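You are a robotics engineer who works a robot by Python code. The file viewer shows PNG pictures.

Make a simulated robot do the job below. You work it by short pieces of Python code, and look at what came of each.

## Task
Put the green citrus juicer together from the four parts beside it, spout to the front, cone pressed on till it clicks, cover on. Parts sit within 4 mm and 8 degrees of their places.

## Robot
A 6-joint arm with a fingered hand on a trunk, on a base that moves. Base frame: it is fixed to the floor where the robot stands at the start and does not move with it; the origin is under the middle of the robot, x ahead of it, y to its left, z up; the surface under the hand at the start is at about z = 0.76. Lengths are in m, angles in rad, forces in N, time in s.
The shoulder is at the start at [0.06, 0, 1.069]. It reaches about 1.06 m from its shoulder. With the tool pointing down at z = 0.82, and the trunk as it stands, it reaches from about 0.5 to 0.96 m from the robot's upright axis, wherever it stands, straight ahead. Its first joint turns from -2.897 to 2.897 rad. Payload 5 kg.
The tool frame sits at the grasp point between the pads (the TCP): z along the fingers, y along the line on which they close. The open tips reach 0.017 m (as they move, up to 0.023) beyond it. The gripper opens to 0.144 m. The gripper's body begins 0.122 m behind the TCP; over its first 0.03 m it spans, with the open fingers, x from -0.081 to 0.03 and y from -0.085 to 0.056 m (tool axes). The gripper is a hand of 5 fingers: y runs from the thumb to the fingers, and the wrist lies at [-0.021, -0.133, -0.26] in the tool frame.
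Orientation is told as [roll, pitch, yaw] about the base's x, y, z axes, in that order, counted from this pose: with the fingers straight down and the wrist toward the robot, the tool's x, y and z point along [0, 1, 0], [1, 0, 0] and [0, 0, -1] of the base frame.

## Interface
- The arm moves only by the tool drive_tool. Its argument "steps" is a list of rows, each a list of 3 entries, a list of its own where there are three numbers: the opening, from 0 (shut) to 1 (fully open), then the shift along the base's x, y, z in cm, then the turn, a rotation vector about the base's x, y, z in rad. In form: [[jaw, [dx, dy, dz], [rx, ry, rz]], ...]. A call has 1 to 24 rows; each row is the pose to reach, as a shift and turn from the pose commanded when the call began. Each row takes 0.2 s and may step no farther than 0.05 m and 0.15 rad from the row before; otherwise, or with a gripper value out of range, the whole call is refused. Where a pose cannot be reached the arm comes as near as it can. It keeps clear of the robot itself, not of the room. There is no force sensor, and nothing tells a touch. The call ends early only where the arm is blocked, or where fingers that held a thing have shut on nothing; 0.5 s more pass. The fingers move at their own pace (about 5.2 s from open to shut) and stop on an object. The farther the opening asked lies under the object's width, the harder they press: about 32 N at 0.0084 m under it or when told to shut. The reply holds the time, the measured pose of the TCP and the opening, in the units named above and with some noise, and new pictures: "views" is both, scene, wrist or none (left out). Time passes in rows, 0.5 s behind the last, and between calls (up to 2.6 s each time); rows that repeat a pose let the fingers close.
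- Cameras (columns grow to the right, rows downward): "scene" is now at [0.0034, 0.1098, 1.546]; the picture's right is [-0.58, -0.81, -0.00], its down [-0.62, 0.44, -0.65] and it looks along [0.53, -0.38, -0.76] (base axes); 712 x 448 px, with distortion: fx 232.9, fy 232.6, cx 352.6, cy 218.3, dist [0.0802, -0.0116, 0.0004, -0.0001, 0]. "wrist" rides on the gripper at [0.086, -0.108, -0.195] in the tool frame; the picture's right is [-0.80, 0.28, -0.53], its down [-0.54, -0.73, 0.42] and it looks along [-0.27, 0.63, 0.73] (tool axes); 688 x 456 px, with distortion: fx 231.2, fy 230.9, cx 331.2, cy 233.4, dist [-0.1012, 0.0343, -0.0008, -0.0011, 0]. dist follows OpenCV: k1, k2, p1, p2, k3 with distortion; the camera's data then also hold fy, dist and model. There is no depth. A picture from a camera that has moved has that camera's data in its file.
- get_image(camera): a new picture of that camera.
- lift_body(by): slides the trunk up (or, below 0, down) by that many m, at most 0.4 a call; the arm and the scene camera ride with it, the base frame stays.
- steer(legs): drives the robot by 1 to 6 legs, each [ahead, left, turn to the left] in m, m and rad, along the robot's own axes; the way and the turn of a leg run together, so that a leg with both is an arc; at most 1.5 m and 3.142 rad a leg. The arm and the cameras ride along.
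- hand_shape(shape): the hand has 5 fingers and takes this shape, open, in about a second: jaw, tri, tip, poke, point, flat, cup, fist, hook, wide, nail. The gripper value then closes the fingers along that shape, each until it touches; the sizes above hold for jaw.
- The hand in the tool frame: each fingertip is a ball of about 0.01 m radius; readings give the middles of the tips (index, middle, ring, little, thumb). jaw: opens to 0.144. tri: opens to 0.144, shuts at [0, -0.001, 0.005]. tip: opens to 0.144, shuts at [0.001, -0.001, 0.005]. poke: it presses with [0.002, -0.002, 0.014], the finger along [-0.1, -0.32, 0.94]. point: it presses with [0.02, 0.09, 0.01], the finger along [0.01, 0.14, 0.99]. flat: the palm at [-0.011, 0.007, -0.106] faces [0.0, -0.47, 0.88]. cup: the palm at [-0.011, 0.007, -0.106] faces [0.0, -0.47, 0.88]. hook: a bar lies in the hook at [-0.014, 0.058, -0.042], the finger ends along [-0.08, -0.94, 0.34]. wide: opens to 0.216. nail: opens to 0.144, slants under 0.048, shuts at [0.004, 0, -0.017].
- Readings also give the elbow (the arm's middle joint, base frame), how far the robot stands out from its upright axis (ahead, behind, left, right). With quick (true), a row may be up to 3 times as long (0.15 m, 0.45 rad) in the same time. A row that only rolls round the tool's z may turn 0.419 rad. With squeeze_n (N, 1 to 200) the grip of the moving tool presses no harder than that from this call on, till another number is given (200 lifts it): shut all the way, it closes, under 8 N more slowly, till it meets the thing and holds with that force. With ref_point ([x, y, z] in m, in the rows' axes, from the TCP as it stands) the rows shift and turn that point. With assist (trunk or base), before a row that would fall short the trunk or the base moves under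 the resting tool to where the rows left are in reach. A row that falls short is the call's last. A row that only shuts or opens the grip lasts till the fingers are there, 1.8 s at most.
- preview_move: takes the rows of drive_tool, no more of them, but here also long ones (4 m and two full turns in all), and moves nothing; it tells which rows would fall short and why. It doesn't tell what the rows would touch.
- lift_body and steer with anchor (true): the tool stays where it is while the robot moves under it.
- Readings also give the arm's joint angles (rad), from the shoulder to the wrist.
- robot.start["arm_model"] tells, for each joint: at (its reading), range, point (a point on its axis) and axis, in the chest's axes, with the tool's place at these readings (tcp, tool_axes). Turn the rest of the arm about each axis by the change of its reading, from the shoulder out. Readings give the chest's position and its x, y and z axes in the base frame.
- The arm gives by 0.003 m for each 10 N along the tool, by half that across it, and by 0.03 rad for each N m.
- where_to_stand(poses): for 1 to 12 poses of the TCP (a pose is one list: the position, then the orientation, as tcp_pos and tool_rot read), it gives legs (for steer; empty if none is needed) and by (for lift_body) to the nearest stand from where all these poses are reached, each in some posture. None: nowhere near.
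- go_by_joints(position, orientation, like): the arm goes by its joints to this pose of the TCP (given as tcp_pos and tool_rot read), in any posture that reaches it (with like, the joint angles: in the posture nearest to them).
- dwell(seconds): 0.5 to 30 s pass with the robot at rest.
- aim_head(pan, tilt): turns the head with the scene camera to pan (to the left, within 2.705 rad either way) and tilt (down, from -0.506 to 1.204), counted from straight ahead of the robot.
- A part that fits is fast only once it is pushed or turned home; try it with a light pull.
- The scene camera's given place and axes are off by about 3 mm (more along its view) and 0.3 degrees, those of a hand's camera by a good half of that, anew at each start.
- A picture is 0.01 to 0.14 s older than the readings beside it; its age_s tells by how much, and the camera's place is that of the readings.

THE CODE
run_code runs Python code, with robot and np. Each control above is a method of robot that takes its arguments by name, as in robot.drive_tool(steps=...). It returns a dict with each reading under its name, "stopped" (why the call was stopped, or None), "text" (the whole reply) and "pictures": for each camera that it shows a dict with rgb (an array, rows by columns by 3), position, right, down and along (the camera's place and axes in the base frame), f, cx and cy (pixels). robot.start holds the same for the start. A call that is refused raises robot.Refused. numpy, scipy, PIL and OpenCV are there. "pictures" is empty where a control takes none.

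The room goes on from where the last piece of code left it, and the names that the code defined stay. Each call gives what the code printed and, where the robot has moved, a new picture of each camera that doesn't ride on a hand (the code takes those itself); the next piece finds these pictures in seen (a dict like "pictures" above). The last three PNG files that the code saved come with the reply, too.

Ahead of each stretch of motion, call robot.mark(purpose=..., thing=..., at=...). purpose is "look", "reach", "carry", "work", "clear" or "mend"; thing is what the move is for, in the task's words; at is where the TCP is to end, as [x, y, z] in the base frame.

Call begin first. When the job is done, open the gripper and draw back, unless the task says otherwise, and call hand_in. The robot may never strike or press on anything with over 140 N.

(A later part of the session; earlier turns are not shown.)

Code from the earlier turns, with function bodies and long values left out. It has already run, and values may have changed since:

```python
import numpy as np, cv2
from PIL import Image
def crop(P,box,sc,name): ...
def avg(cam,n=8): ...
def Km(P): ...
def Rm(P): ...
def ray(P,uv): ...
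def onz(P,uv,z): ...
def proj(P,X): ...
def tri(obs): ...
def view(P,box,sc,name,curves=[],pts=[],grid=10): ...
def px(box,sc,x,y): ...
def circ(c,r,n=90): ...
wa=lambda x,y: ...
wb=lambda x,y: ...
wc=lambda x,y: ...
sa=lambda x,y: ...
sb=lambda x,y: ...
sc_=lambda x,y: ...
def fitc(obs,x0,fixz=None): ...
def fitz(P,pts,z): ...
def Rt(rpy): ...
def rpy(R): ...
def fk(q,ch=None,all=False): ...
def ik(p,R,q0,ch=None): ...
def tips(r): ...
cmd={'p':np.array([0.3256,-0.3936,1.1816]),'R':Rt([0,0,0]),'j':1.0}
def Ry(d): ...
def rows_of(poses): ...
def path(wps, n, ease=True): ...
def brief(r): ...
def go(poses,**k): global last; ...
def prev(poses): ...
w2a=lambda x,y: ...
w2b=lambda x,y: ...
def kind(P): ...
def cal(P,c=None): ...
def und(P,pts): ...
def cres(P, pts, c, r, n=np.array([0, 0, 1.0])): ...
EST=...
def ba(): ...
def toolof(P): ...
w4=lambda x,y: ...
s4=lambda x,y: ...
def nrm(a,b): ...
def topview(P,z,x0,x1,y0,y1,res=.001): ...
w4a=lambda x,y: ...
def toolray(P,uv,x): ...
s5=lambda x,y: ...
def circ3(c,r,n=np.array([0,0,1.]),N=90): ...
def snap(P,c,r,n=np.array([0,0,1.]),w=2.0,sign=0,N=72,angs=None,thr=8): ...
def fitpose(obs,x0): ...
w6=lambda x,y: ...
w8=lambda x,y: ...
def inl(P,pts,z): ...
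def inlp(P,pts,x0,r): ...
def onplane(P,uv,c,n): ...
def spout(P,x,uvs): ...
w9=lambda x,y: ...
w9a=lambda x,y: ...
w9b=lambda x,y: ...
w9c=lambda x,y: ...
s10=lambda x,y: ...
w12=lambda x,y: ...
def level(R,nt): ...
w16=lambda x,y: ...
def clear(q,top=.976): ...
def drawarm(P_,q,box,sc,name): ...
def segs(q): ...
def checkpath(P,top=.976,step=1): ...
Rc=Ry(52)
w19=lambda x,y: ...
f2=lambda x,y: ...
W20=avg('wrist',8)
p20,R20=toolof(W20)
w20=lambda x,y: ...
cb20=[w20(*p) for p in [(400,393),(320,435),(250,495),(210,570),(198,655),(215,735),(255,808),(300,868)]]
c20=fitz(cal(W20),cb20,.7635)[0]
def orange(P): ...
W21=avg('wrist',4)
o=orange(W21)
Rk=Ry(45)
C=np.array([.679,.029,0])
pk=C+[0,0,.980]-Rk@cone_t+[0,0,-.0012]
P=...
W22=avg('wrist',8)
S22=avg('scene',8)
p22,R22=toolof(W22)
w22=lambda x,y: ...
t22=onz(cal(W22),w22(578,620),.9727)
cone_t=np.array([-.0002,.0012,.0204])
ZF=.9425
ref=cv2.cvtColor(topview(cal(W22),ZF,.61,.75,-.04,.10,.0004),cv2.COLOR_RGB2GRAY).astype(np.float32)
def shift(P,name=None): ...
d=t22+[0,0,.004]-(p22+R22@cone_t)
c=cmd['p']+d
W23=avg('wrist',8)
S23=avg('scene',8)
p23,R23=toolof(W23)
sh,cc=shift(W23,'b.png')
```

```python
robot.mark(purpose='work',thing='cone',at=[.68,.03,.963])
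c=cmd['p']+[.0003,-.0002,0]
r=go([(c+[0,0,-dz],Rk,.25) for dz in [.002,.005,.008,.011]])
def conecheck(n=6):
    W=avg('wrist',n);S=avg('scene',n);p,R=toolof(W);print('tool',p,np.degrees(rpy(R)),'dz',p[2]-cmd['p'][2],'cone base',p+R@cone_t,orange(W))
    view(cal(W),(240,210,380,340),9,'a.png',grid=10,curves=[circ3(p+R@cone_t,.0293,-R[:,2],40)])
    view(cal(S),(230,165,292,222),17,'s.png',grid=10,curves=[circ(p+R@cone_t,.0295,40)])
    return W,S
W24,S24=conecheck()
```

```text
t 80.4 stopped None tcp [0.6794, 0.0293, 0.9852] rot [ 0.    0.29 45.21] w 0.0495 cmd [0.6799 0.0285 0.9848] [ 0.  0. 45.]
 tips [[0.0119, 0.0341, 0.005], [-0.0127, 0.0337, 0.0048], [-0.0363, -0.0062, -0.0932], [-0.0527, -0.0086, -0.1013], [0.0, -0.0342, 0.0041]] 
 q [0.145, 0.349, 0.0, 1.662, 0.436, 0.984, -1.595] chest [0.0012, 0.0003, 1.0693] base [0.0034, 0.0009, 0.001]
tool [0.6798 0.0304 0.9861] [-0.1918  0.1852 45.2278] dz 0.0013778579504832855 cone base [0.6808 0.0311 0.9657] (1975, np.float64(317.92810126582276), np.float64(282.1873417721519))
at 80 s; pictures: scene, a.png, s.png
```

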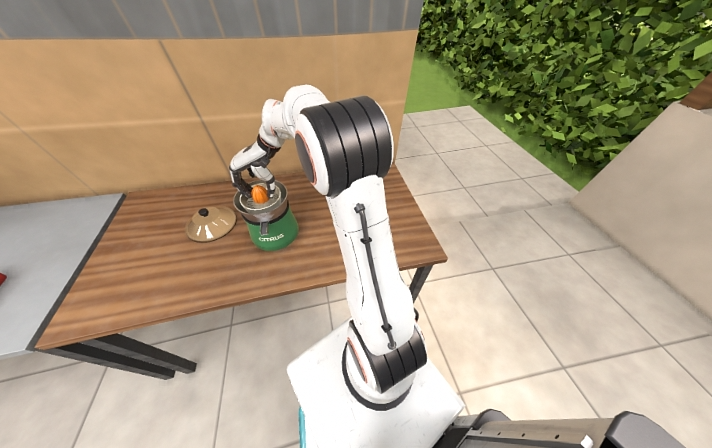

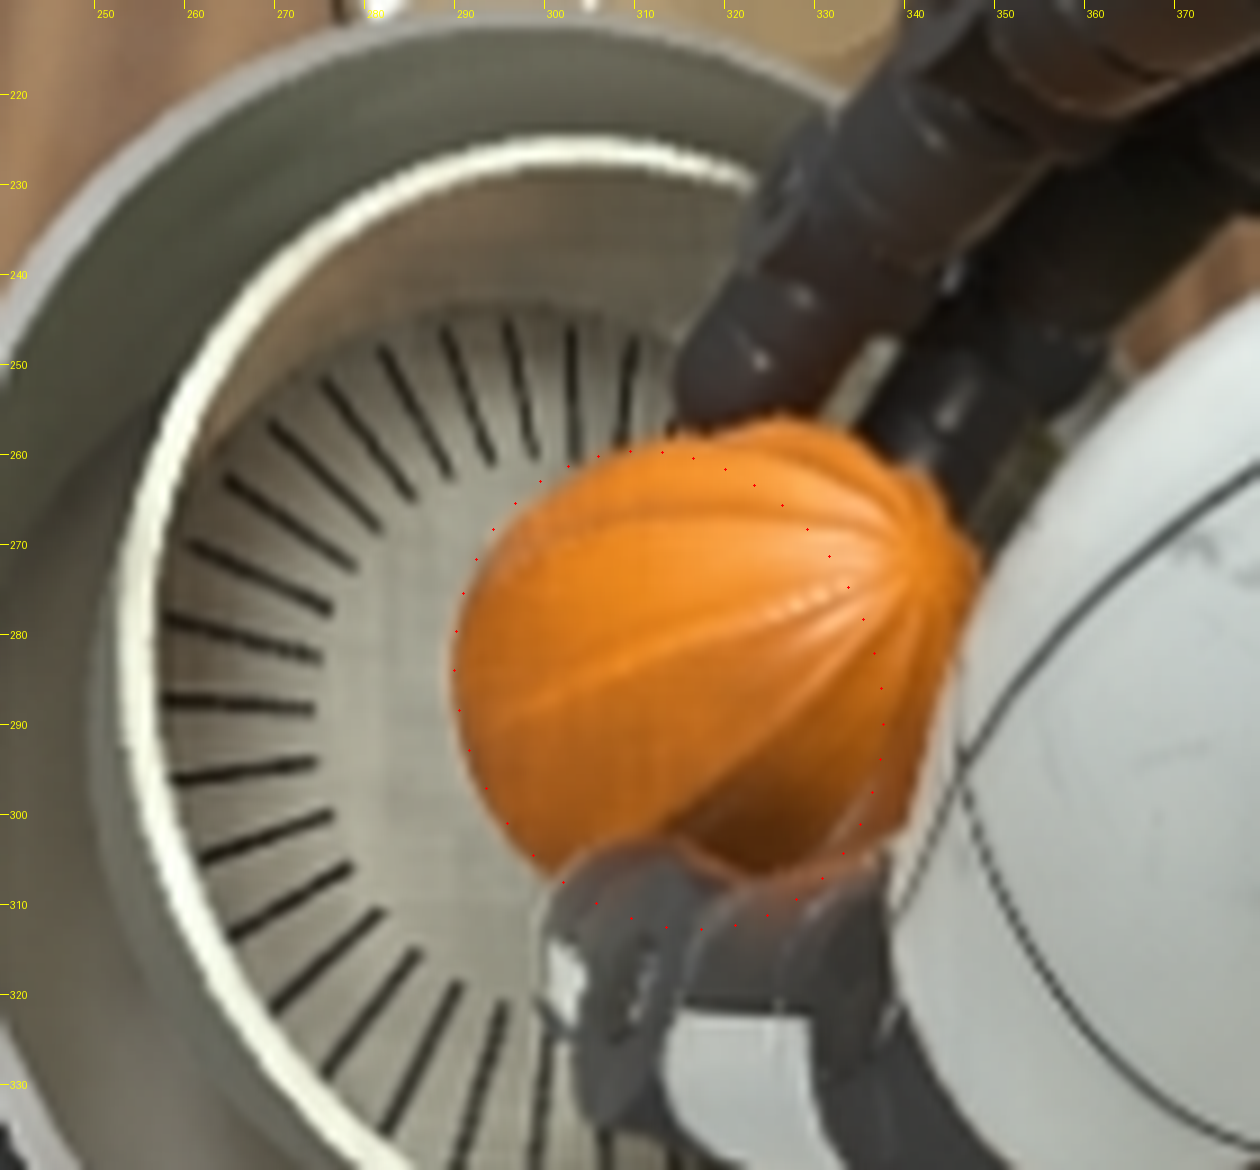

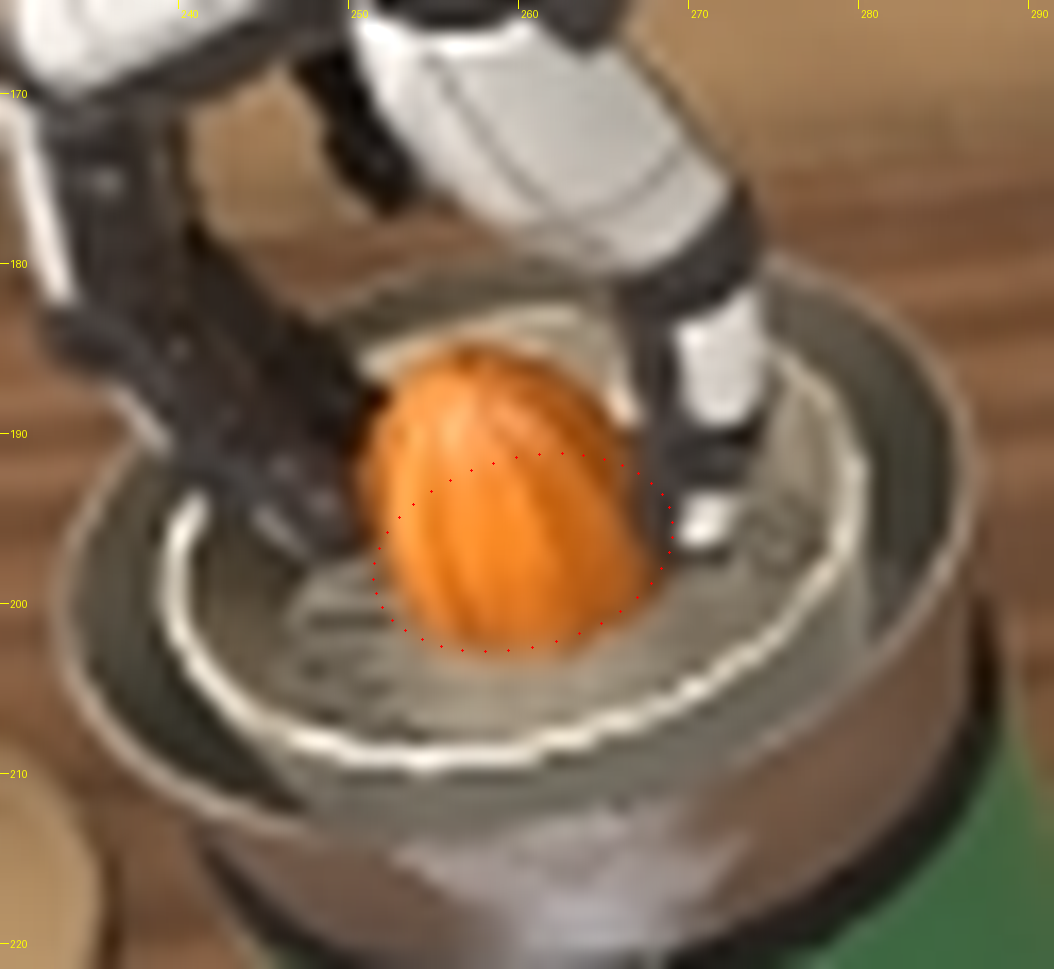

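```python
c=cmd['p'].copy()
r=go([(c+[0,0,-dz],Rk,.25) for dz in [.004,.009,.014,.017,.0195]])
W25,S25=conecheck()
```

```text
t 81.7 stopped None tcp [0.6791, 0.0304, 0.969] rot [ 0.    0.17 45.21] w 0.0482 cmd [0.6799 0.0285 0.9653] [ 0.  0. 45.]
 tips [[0.0124, 0.0336, 0.0042], [-0.0129, 0.0338, 0.0047], [-0.0363, -0.0062, -0.0932], [-0.0527, -0.0086, -0.1013], [0.0, -0.0342, 0.0041]] 
 q [0.145, 0.365, 0.0, 1.684, 0.471, 0.948, -1.621] chest [0.0011, 0.0003, 1.0693] base [0.0034, 0.0009, 0.001]
tool [0.6781 0.0291 0.9681] [-0.236   0.2762 45.196 ] dz 0.0028730031861621264 cone base [0.6791 0.0297 0.9477] (1879, np.float64(318.2400212879191), np.float64(281.98296966471526))
at 82 s; pictures: scene, a.png, s.png
```

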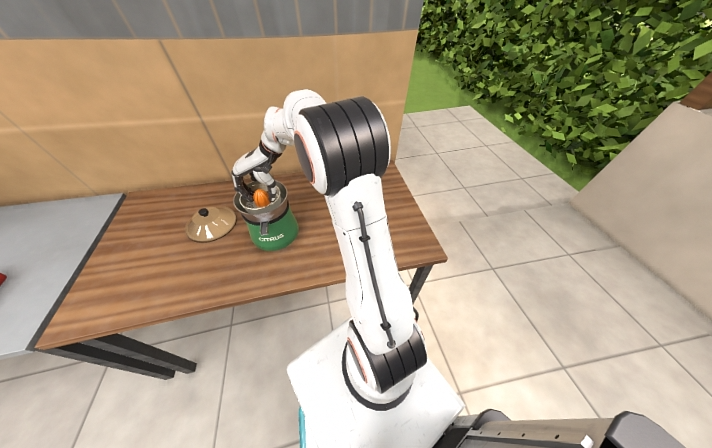

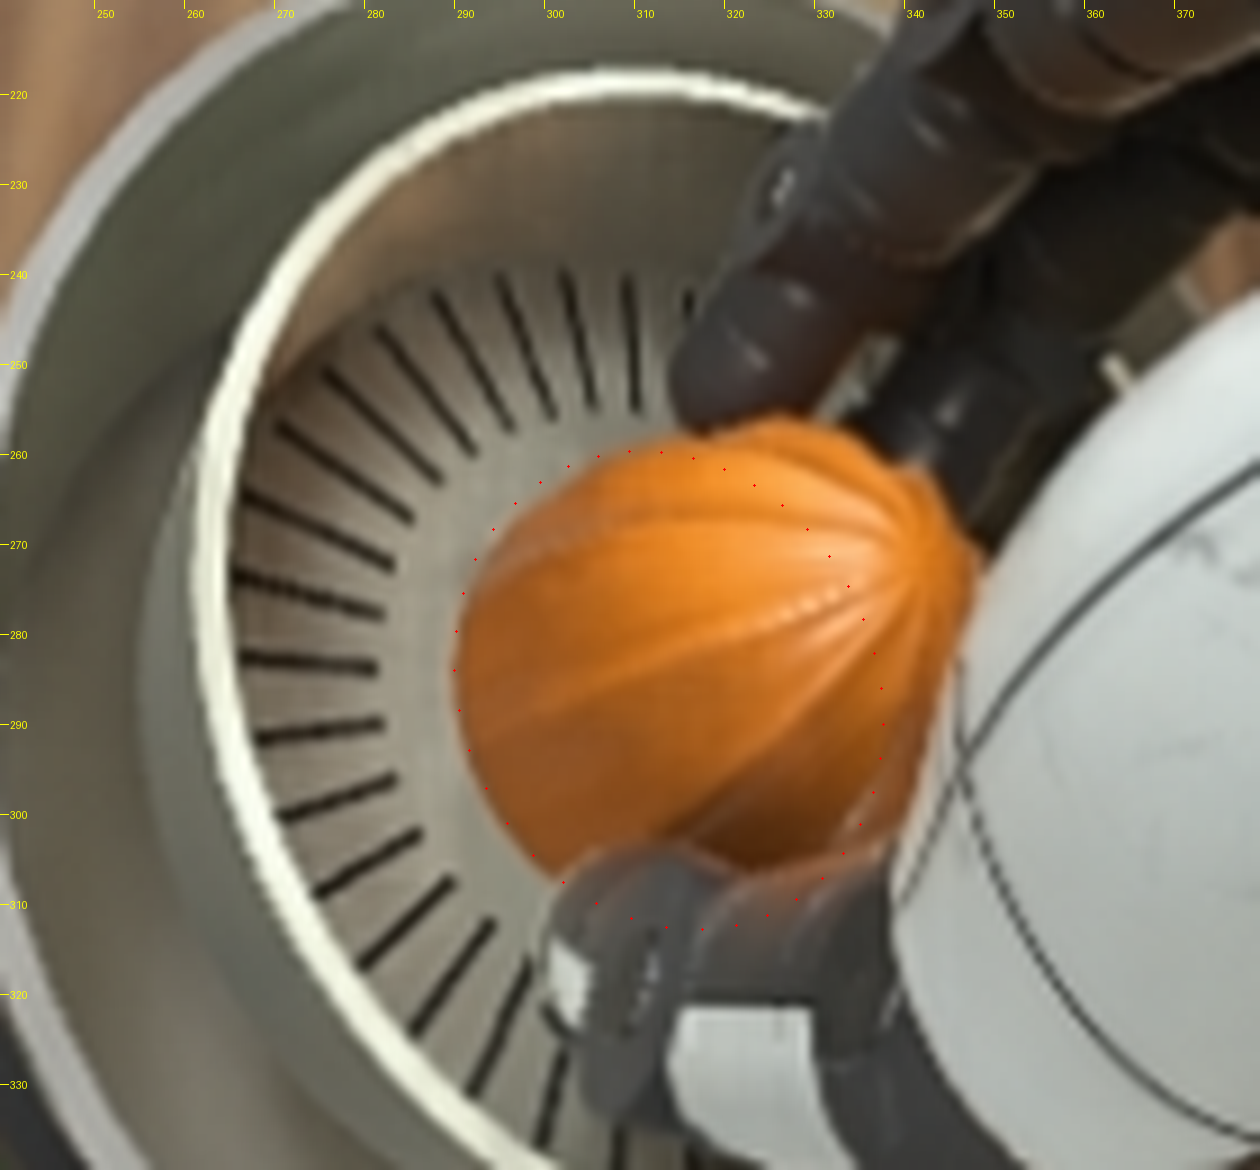

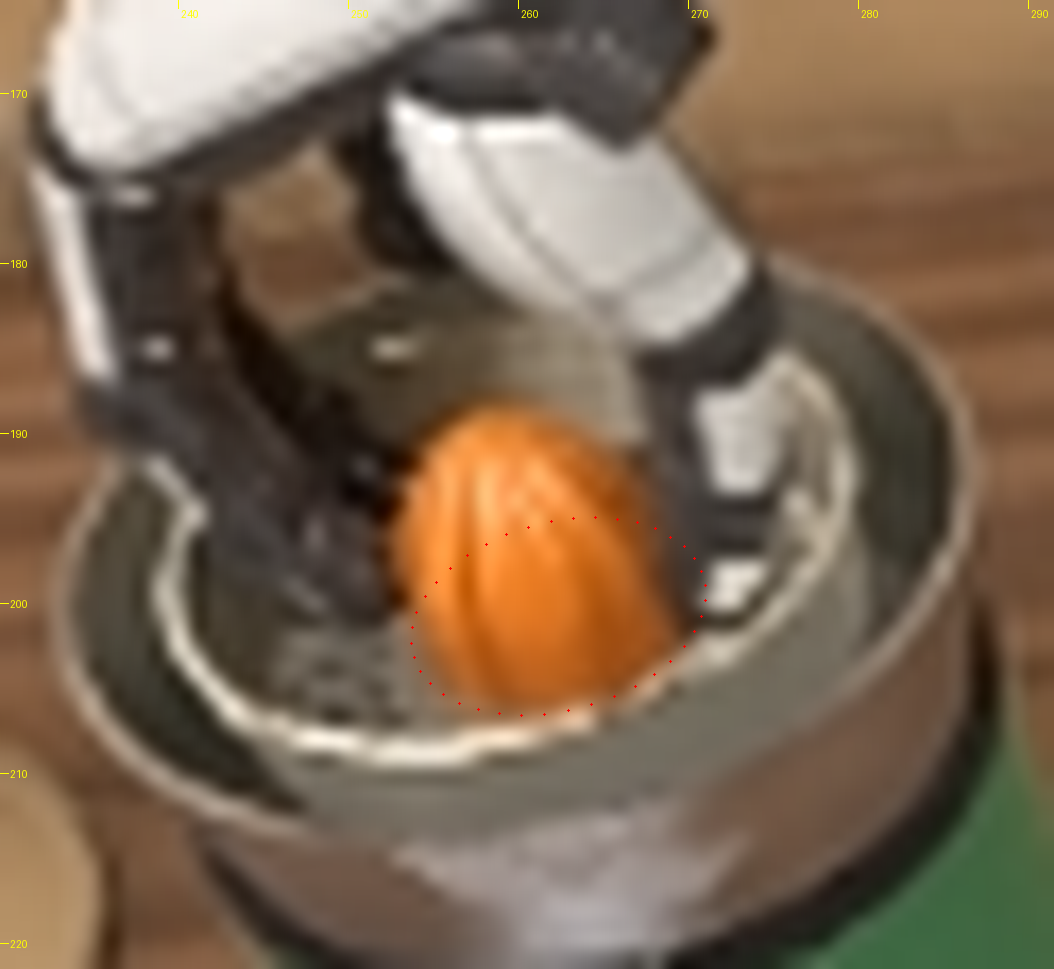

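```python
c=cmd['p'].copy()
P=[(c+[0,0,dz],Rk,.385) for dz in [.002,.004,.009,.015,.017]]+[(c+[0,0,.017],Rk,.15)]
r=go(P,squeeze_n=18)
W26,S26=conecheck()
```

```text
t 84.1 stopped None tcp [0.6783, 0.0299, 0.9821] rot [ 0.06  0.29 45.32] w 0.0399 cmd [0.6799 0.0285 0.9823] [ 0.  0. 45.]
 tips [[0.0131, 0.0304, 0.0058], [-0.0124, 0.0303, 0.0066], [-0.0345, -0.0097, -0.0871], [-0.0509, -0.0098, -0.0946], [-0.0001, -0.0311, 0.0039]] 
 q [0.145, 0.349, 0.0, 1.667, 0.442, 0.981, -1.6] chest [0.0011, 0.0005, 1.0693] base [0.0034, 0.0009, 0.001]
tool [0.6787 0.0307 0.9842] [-0.0866  0.0429 45.2533] dz 0.0019888608224574167 cone base [0.6797 0.0314 0.9638] (1608, np.float64(312.4639303482587), np.float64(284.51616915422886))
at 84 s; pictures: scene, a.png, s.png
```

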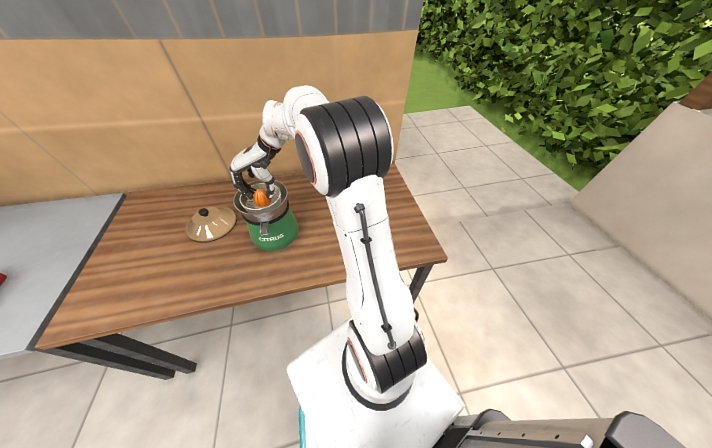

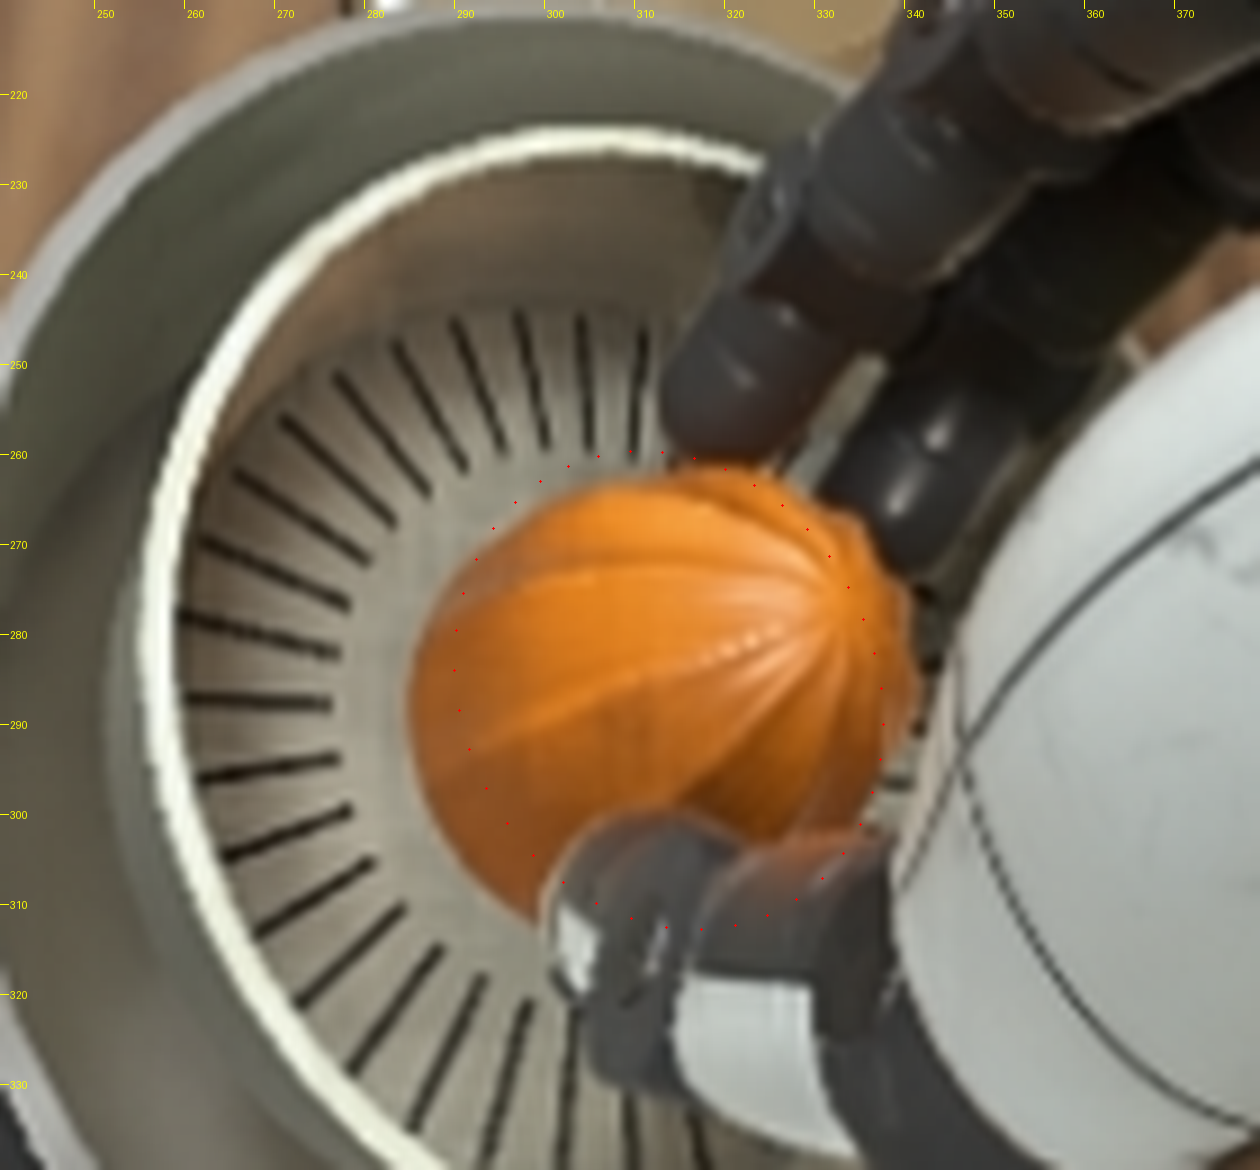

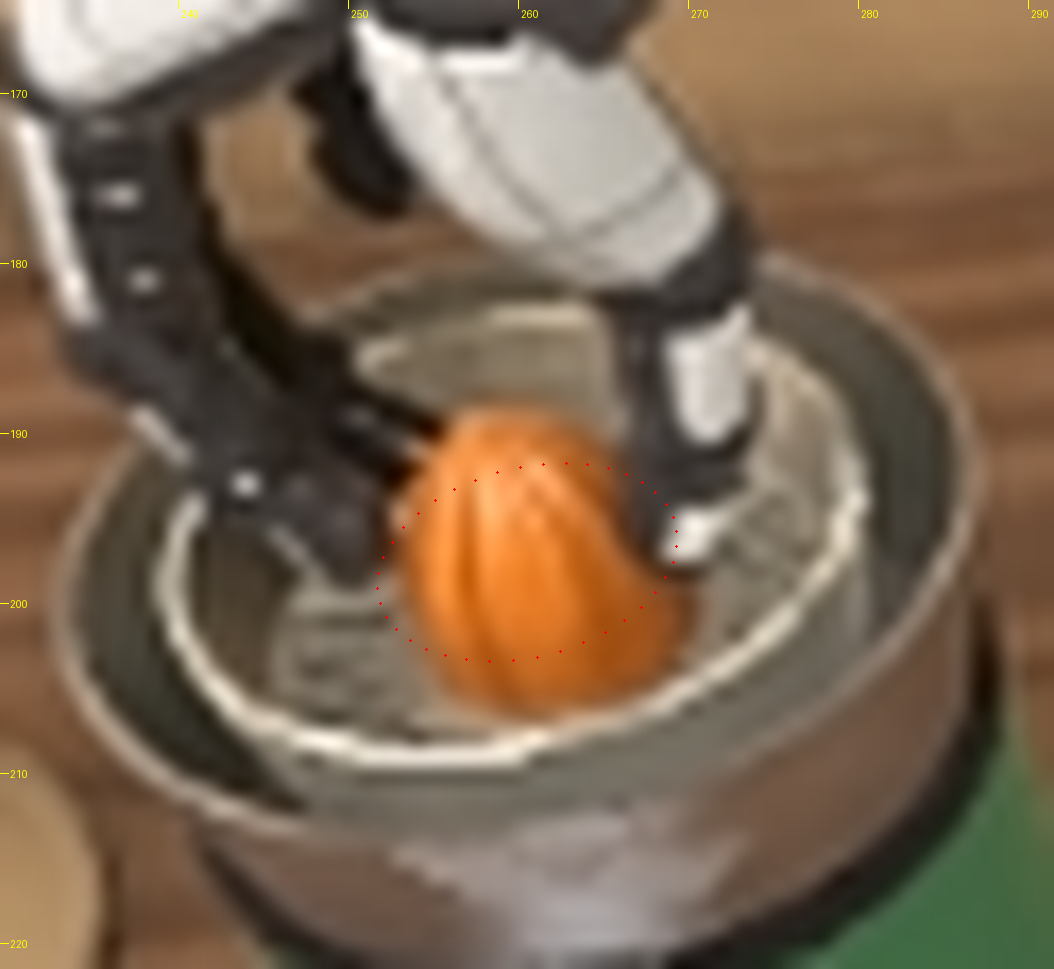

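```python
c=cmd['p'].copy();c_grip=c.copy()
cone_t=np.array([-.0002,.0012,.0368])
r=go([(c+[0,0,-dz],Rk,.15) for dz in [.003,.0065,.010,.013,.015]])
W27,S27=conecheck()
```

```text
t 85.3 stopped None tcp [0.6793, 0.0299, 0.9816] rot [-0.29  0.   45.03] w 0.0418 cmd [0.6799 0.0285 0.9673] [ 0.  0. 45.]
 tips [[0.0131, 0.0304, 0.0058], [-0.012, 0.03, 0.0046], [-0.0357, -0.0064, -0.0936], [-0.0534, -0.0084, -0.1002], [0.0008, -0.0318, 0.0042]] 
 q [0.145, 0.354, 0.0, 1.672, 0.456, 0.967, -1.607] chest [-0.0002, 0.0014, 1.0698] base [0.0033, 0.0009, 0.001]
tool [0.6791 0.0299 0.9795] [-0.4586  0.0117 45.2267] dz 0.012208366695076078 cone base [0.6803 0.0304 0.9427] (1593, np.float64(312.6045197740113), np.float64(284.1795354676711))
at 85 s; pictures: scene, a.png, s.png
```

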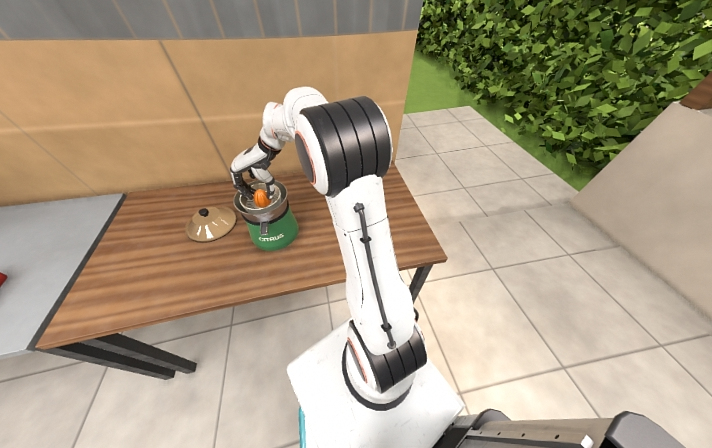

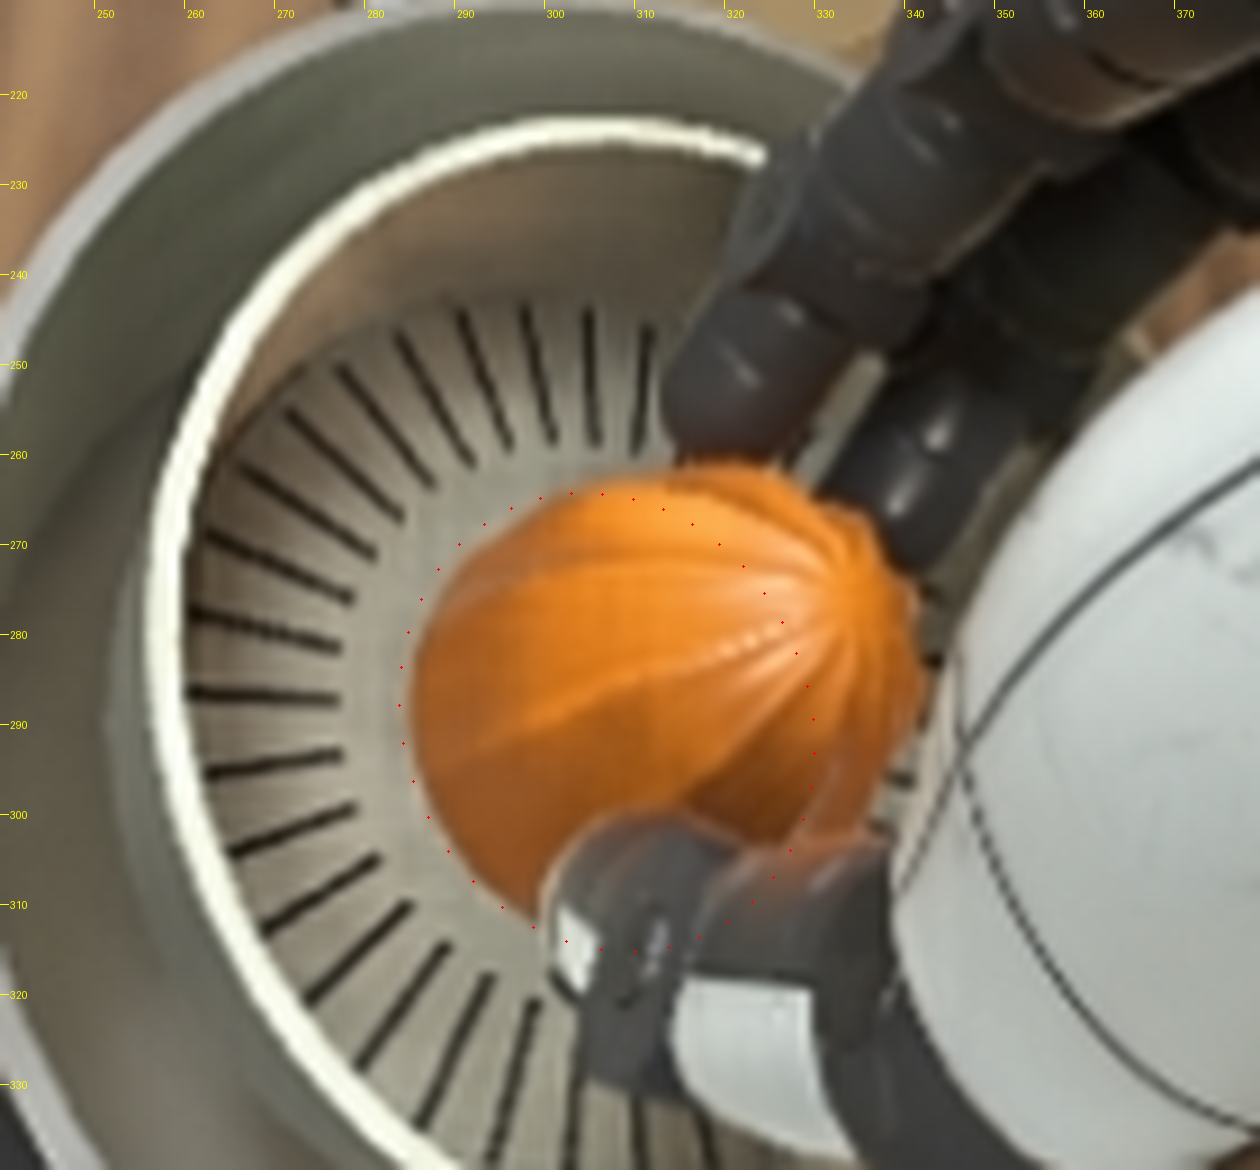

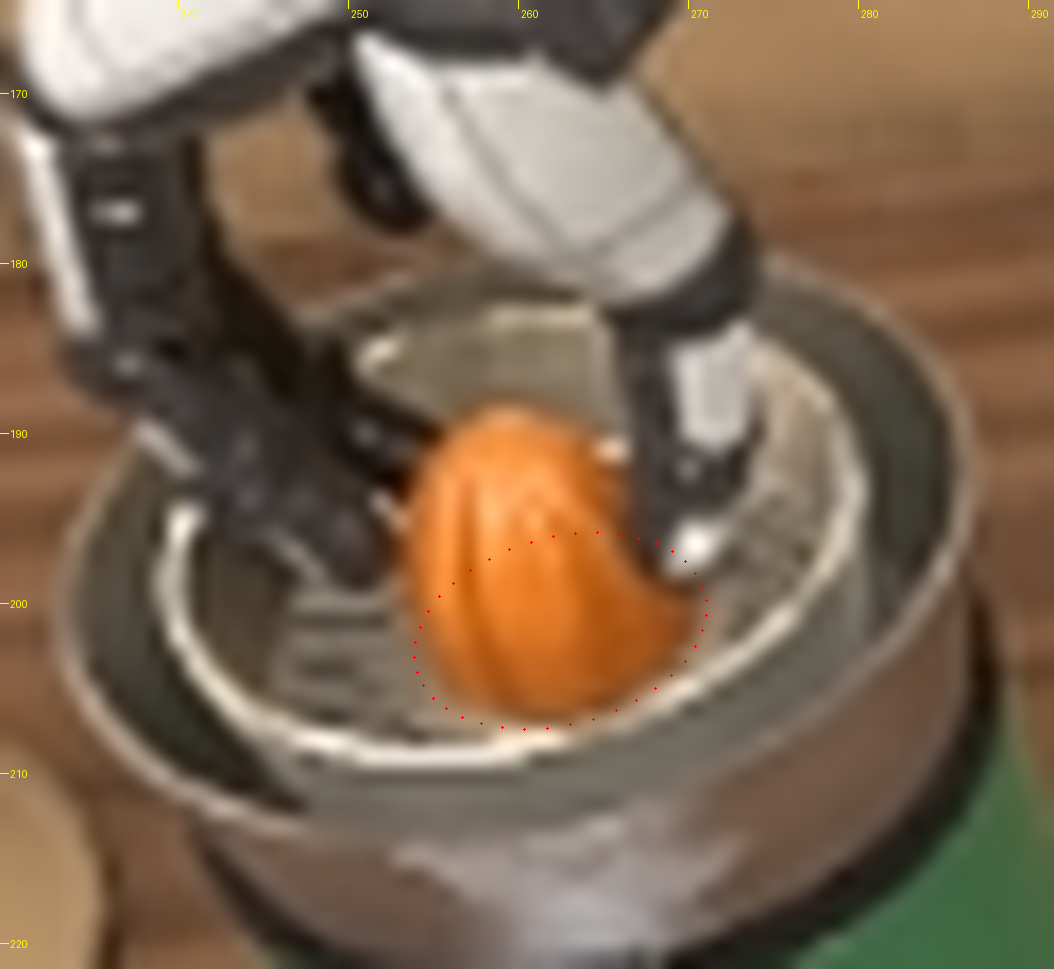

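```python
r=go([(c_grip+[0,0,dz],Rk,.15) for dz in [-.010,-.005,-.001,.001,.003,.005]],squeeze_n=5)
W28,S28=conecheck()
Image.fromarray(np.hstack([np.array(view(P_,(245,180,280,215),11,None,grid=0)) for P_ in [S25,S26,S27,S28]])).save('b.png')
```

```text
t 87.0 stopped None tcp [0.6799, 0.0294, 0.9903] rot [-0.11  0.23 45.26] w 0.0376 cmd [0.6799 0.0285 0.9873] [ 0.  0. 45.]
 tips [[0.0119, 0.0282, 0.005], [-0.0125, 0.0271, 0.0054], [-0.0354, -0.0072, -0.0912], [-0.052, -0.009, -0.0982], [0.001, -0.0278, 0.0038]] 
 q [0.145, 0.347, 0.0, 1.656, 0.431, 0.991, -1.592] chest [0.0015, -0.0001, 1.0686] base [0.0034, 0.0009, 0.001]
tool [0.6799 0.0306 0.9901] [-0.1693  0.2754 45.2047] dz 0.002874104763259777 cone base [0.6808 0.0311 0.9533] (1437, np.float64(307.51217814892135), np.float64(285.61308281141265))
at 87 s; pictures: scene, a.png, s.png, b.png
```

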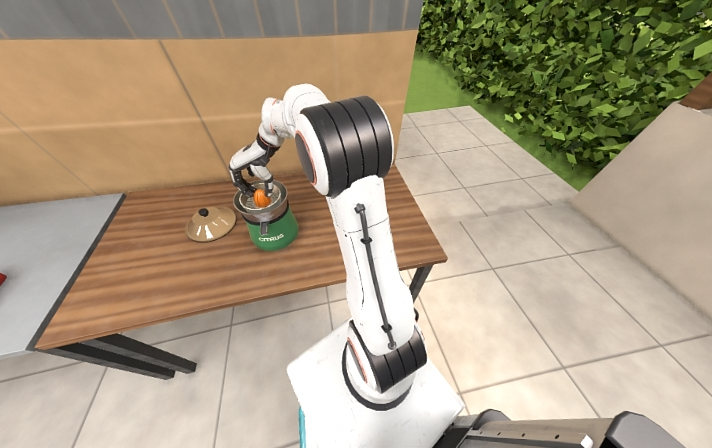

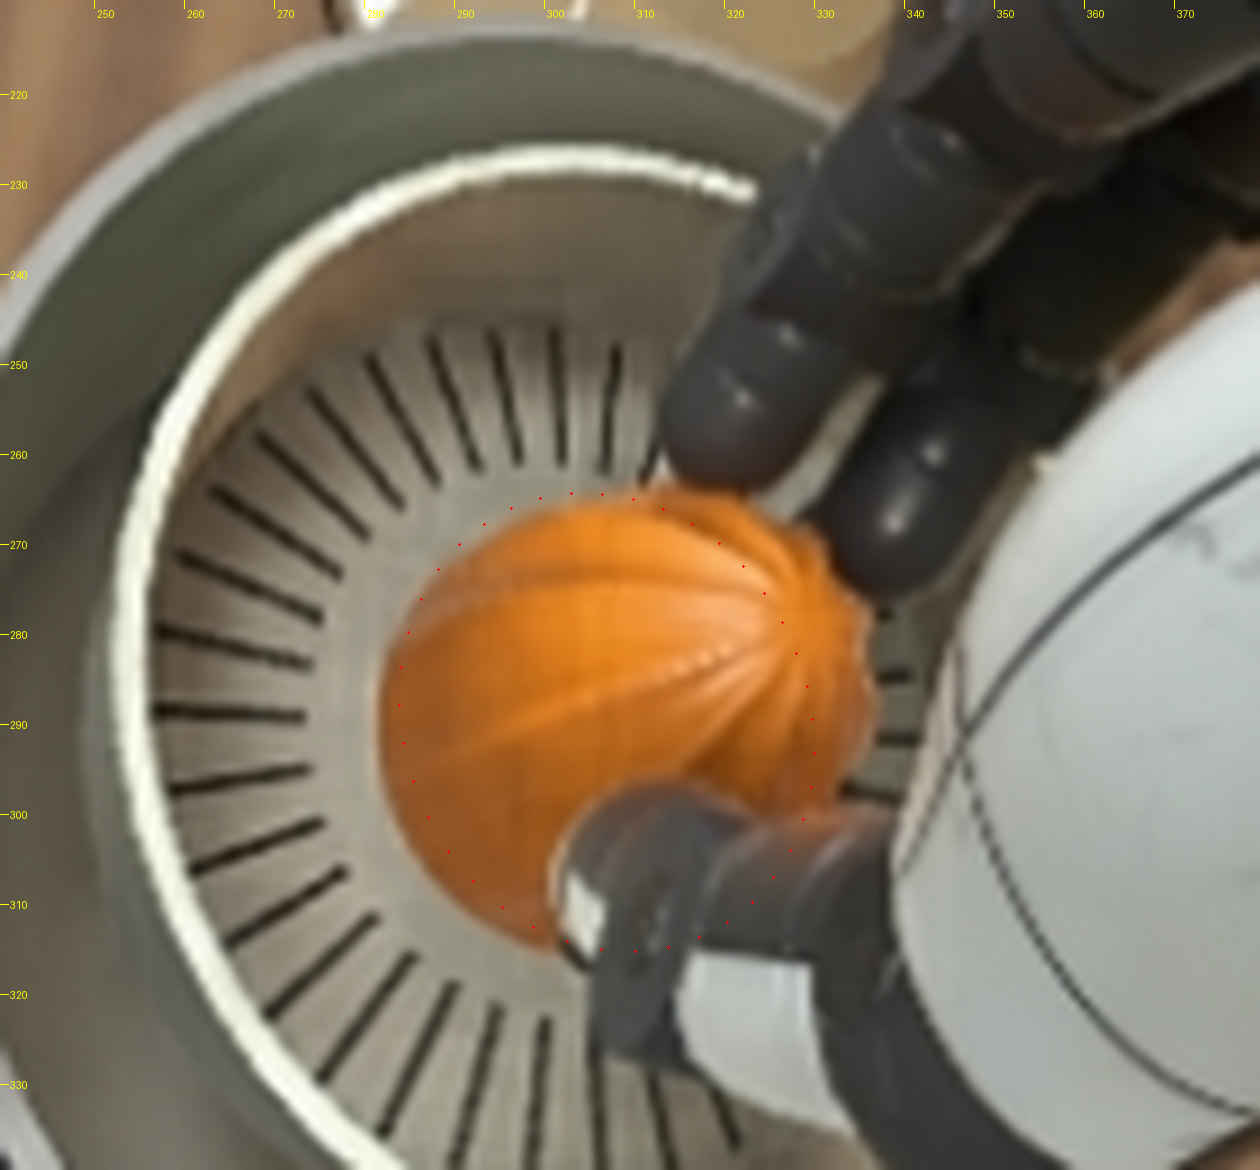

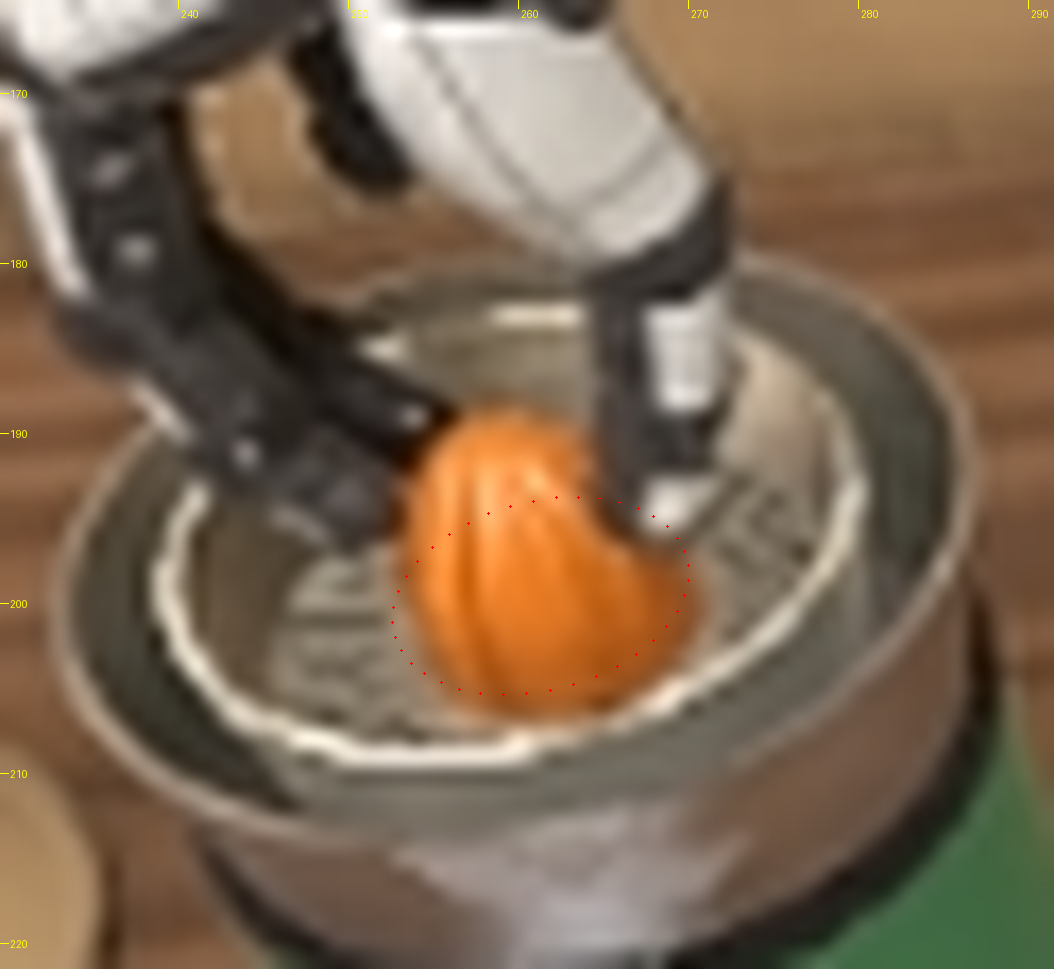

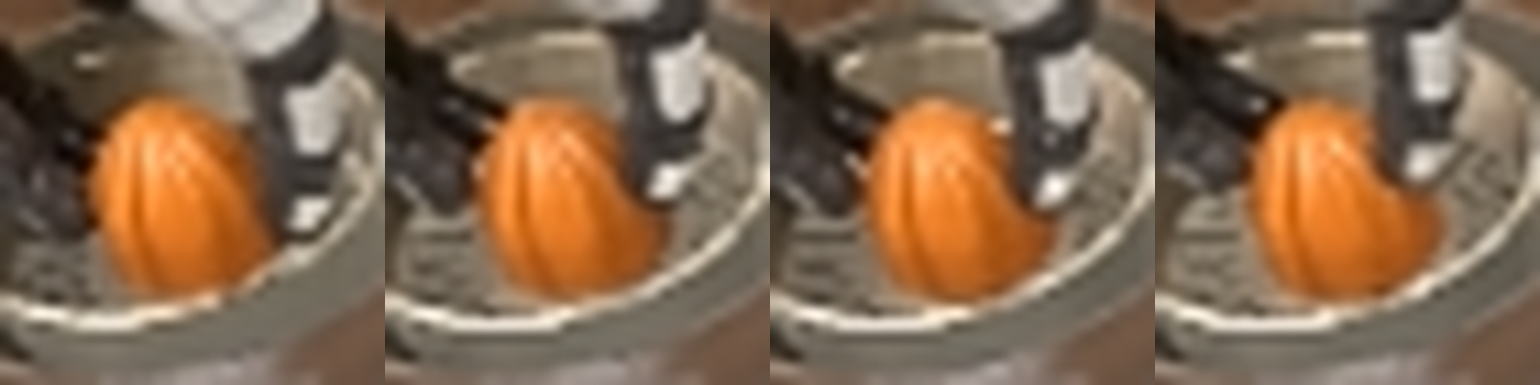

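```python
c=cmd['p'].copy();cl=np.r_[c[:2],.9735]
r=go([(c,Rk,.37),(c+[0,0,-.005],Rk,.37),(c+[0,0,-.011],Rk,.37),(cl,Rk,.37),(cl,Rk,.2)],squeeze_n=12)
W29,S29=conecheck()
r=go([(cl+[0,0,.0015],Rk,.2),(cl+[0,0,.003],Rk,.2)])
W30,S30=conecheck()
def imshift(A,B,m):
    g=lambda P:(lambda a:a/cv2.GaussianBlur(a,(0,0),5))(P['rgb'].astype(np.float32)[...,1:].mean(2))
    cc,w=cv2.findTransformECC(g(A),g(B),np.eye(2,3,dtype=np.float32),cv2.MOTION_TRANSLATION,(3,200,1e-7),m.astype(np.uint8),1);return w[:,2],round(cc,3)
def box(u0,v0,u1,v1):
    m=np.zeros((456,688),bool);m[v0:v1,u0:u1]=1;return m
print('slots',imshift(W29,W30,box(263,262,283,312)),'cone',imshift(W29,W30,box(300,264,335,297)),'bowl rim',imshift(W29,W30,box(232,250,250,310)))
Image.fromarray(np.hstack([np.array(view(P_,(245,180,280,215),11,None,grid=0)) for P_ in [S27,S28,S29,S30]])).save('b.png')
```

```text
t 90.1 stopped None tcp [0.679, 0.0303, 0.975] rot [ 0.    0.34 45.26] w 0.0453 cmd [0.6799 0.0285 0.9735] [ 0.  0. 45.]
 tips [[0.0115, 0.0333, 0.005], [-0.0122, 0.0312, 0.005], [-0.0353, -0.0094, -0.0854], [-0.0516, -0.0113, -0.0938], [0.0014, -0.0319, 0.0039]] 
 q [0.145, 0.36, 0.0, 1.676, 0.459, 0.963, -1.613] chest [0.0014, -0.0001, 1.0686] base [0.0034, 0.0009, 0.001]
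tool [0.678  0.0305 0.9746] [-0.0309  0.2389 45.273 ] dz 0.0010949360747893877 cone base [0.6789 0.0311 0.9378] (1761, np.float64(316.06416808631457), np.float64(282.9273140261215))
t 90.8 stopped None tcp [0.6795, 0.0295, 0.9763] rot [ 0.    0.34 45.26] w 0.043 cmd [0.6799 0.0285 0.9765] [ 0.  0. 45.]
 tips [[0.0124, 0.0337, 0.0059], [-0.0128, 0.0311, 0.0059], [-0.0354, -0.0085, -0.0924], [-0.0519, -0.0084, -0.099], [0.0014, -0.0319, 0.0039]] 
 q [0.147, 0.358, 0.0, 1.676, 0.454, 0.967, -1.611] chest [0.0017, 0.0001, 1.0684] base [0.0034, 0.0009, 0.001]
tool [0.679  0.0299 0.9767] [-0.0543  0.285  45.2159] dz 0.00024325527044621875 cone base [0.6798 0.0305 0.9399] (1705, np.float64(315.45865102639294), np.float64(282.89442815249265))
slots (array([-0.3024,  0.0117], dtype=float32), 0.987) cone (array([-0.5797,  0.1324], dtype=float32), 0.968) bowl rim (array([-0.1205,  0.0421], dtype=float32), 0.994)
at 91 s; pictures: scene, a.png, s.png, b.png
```

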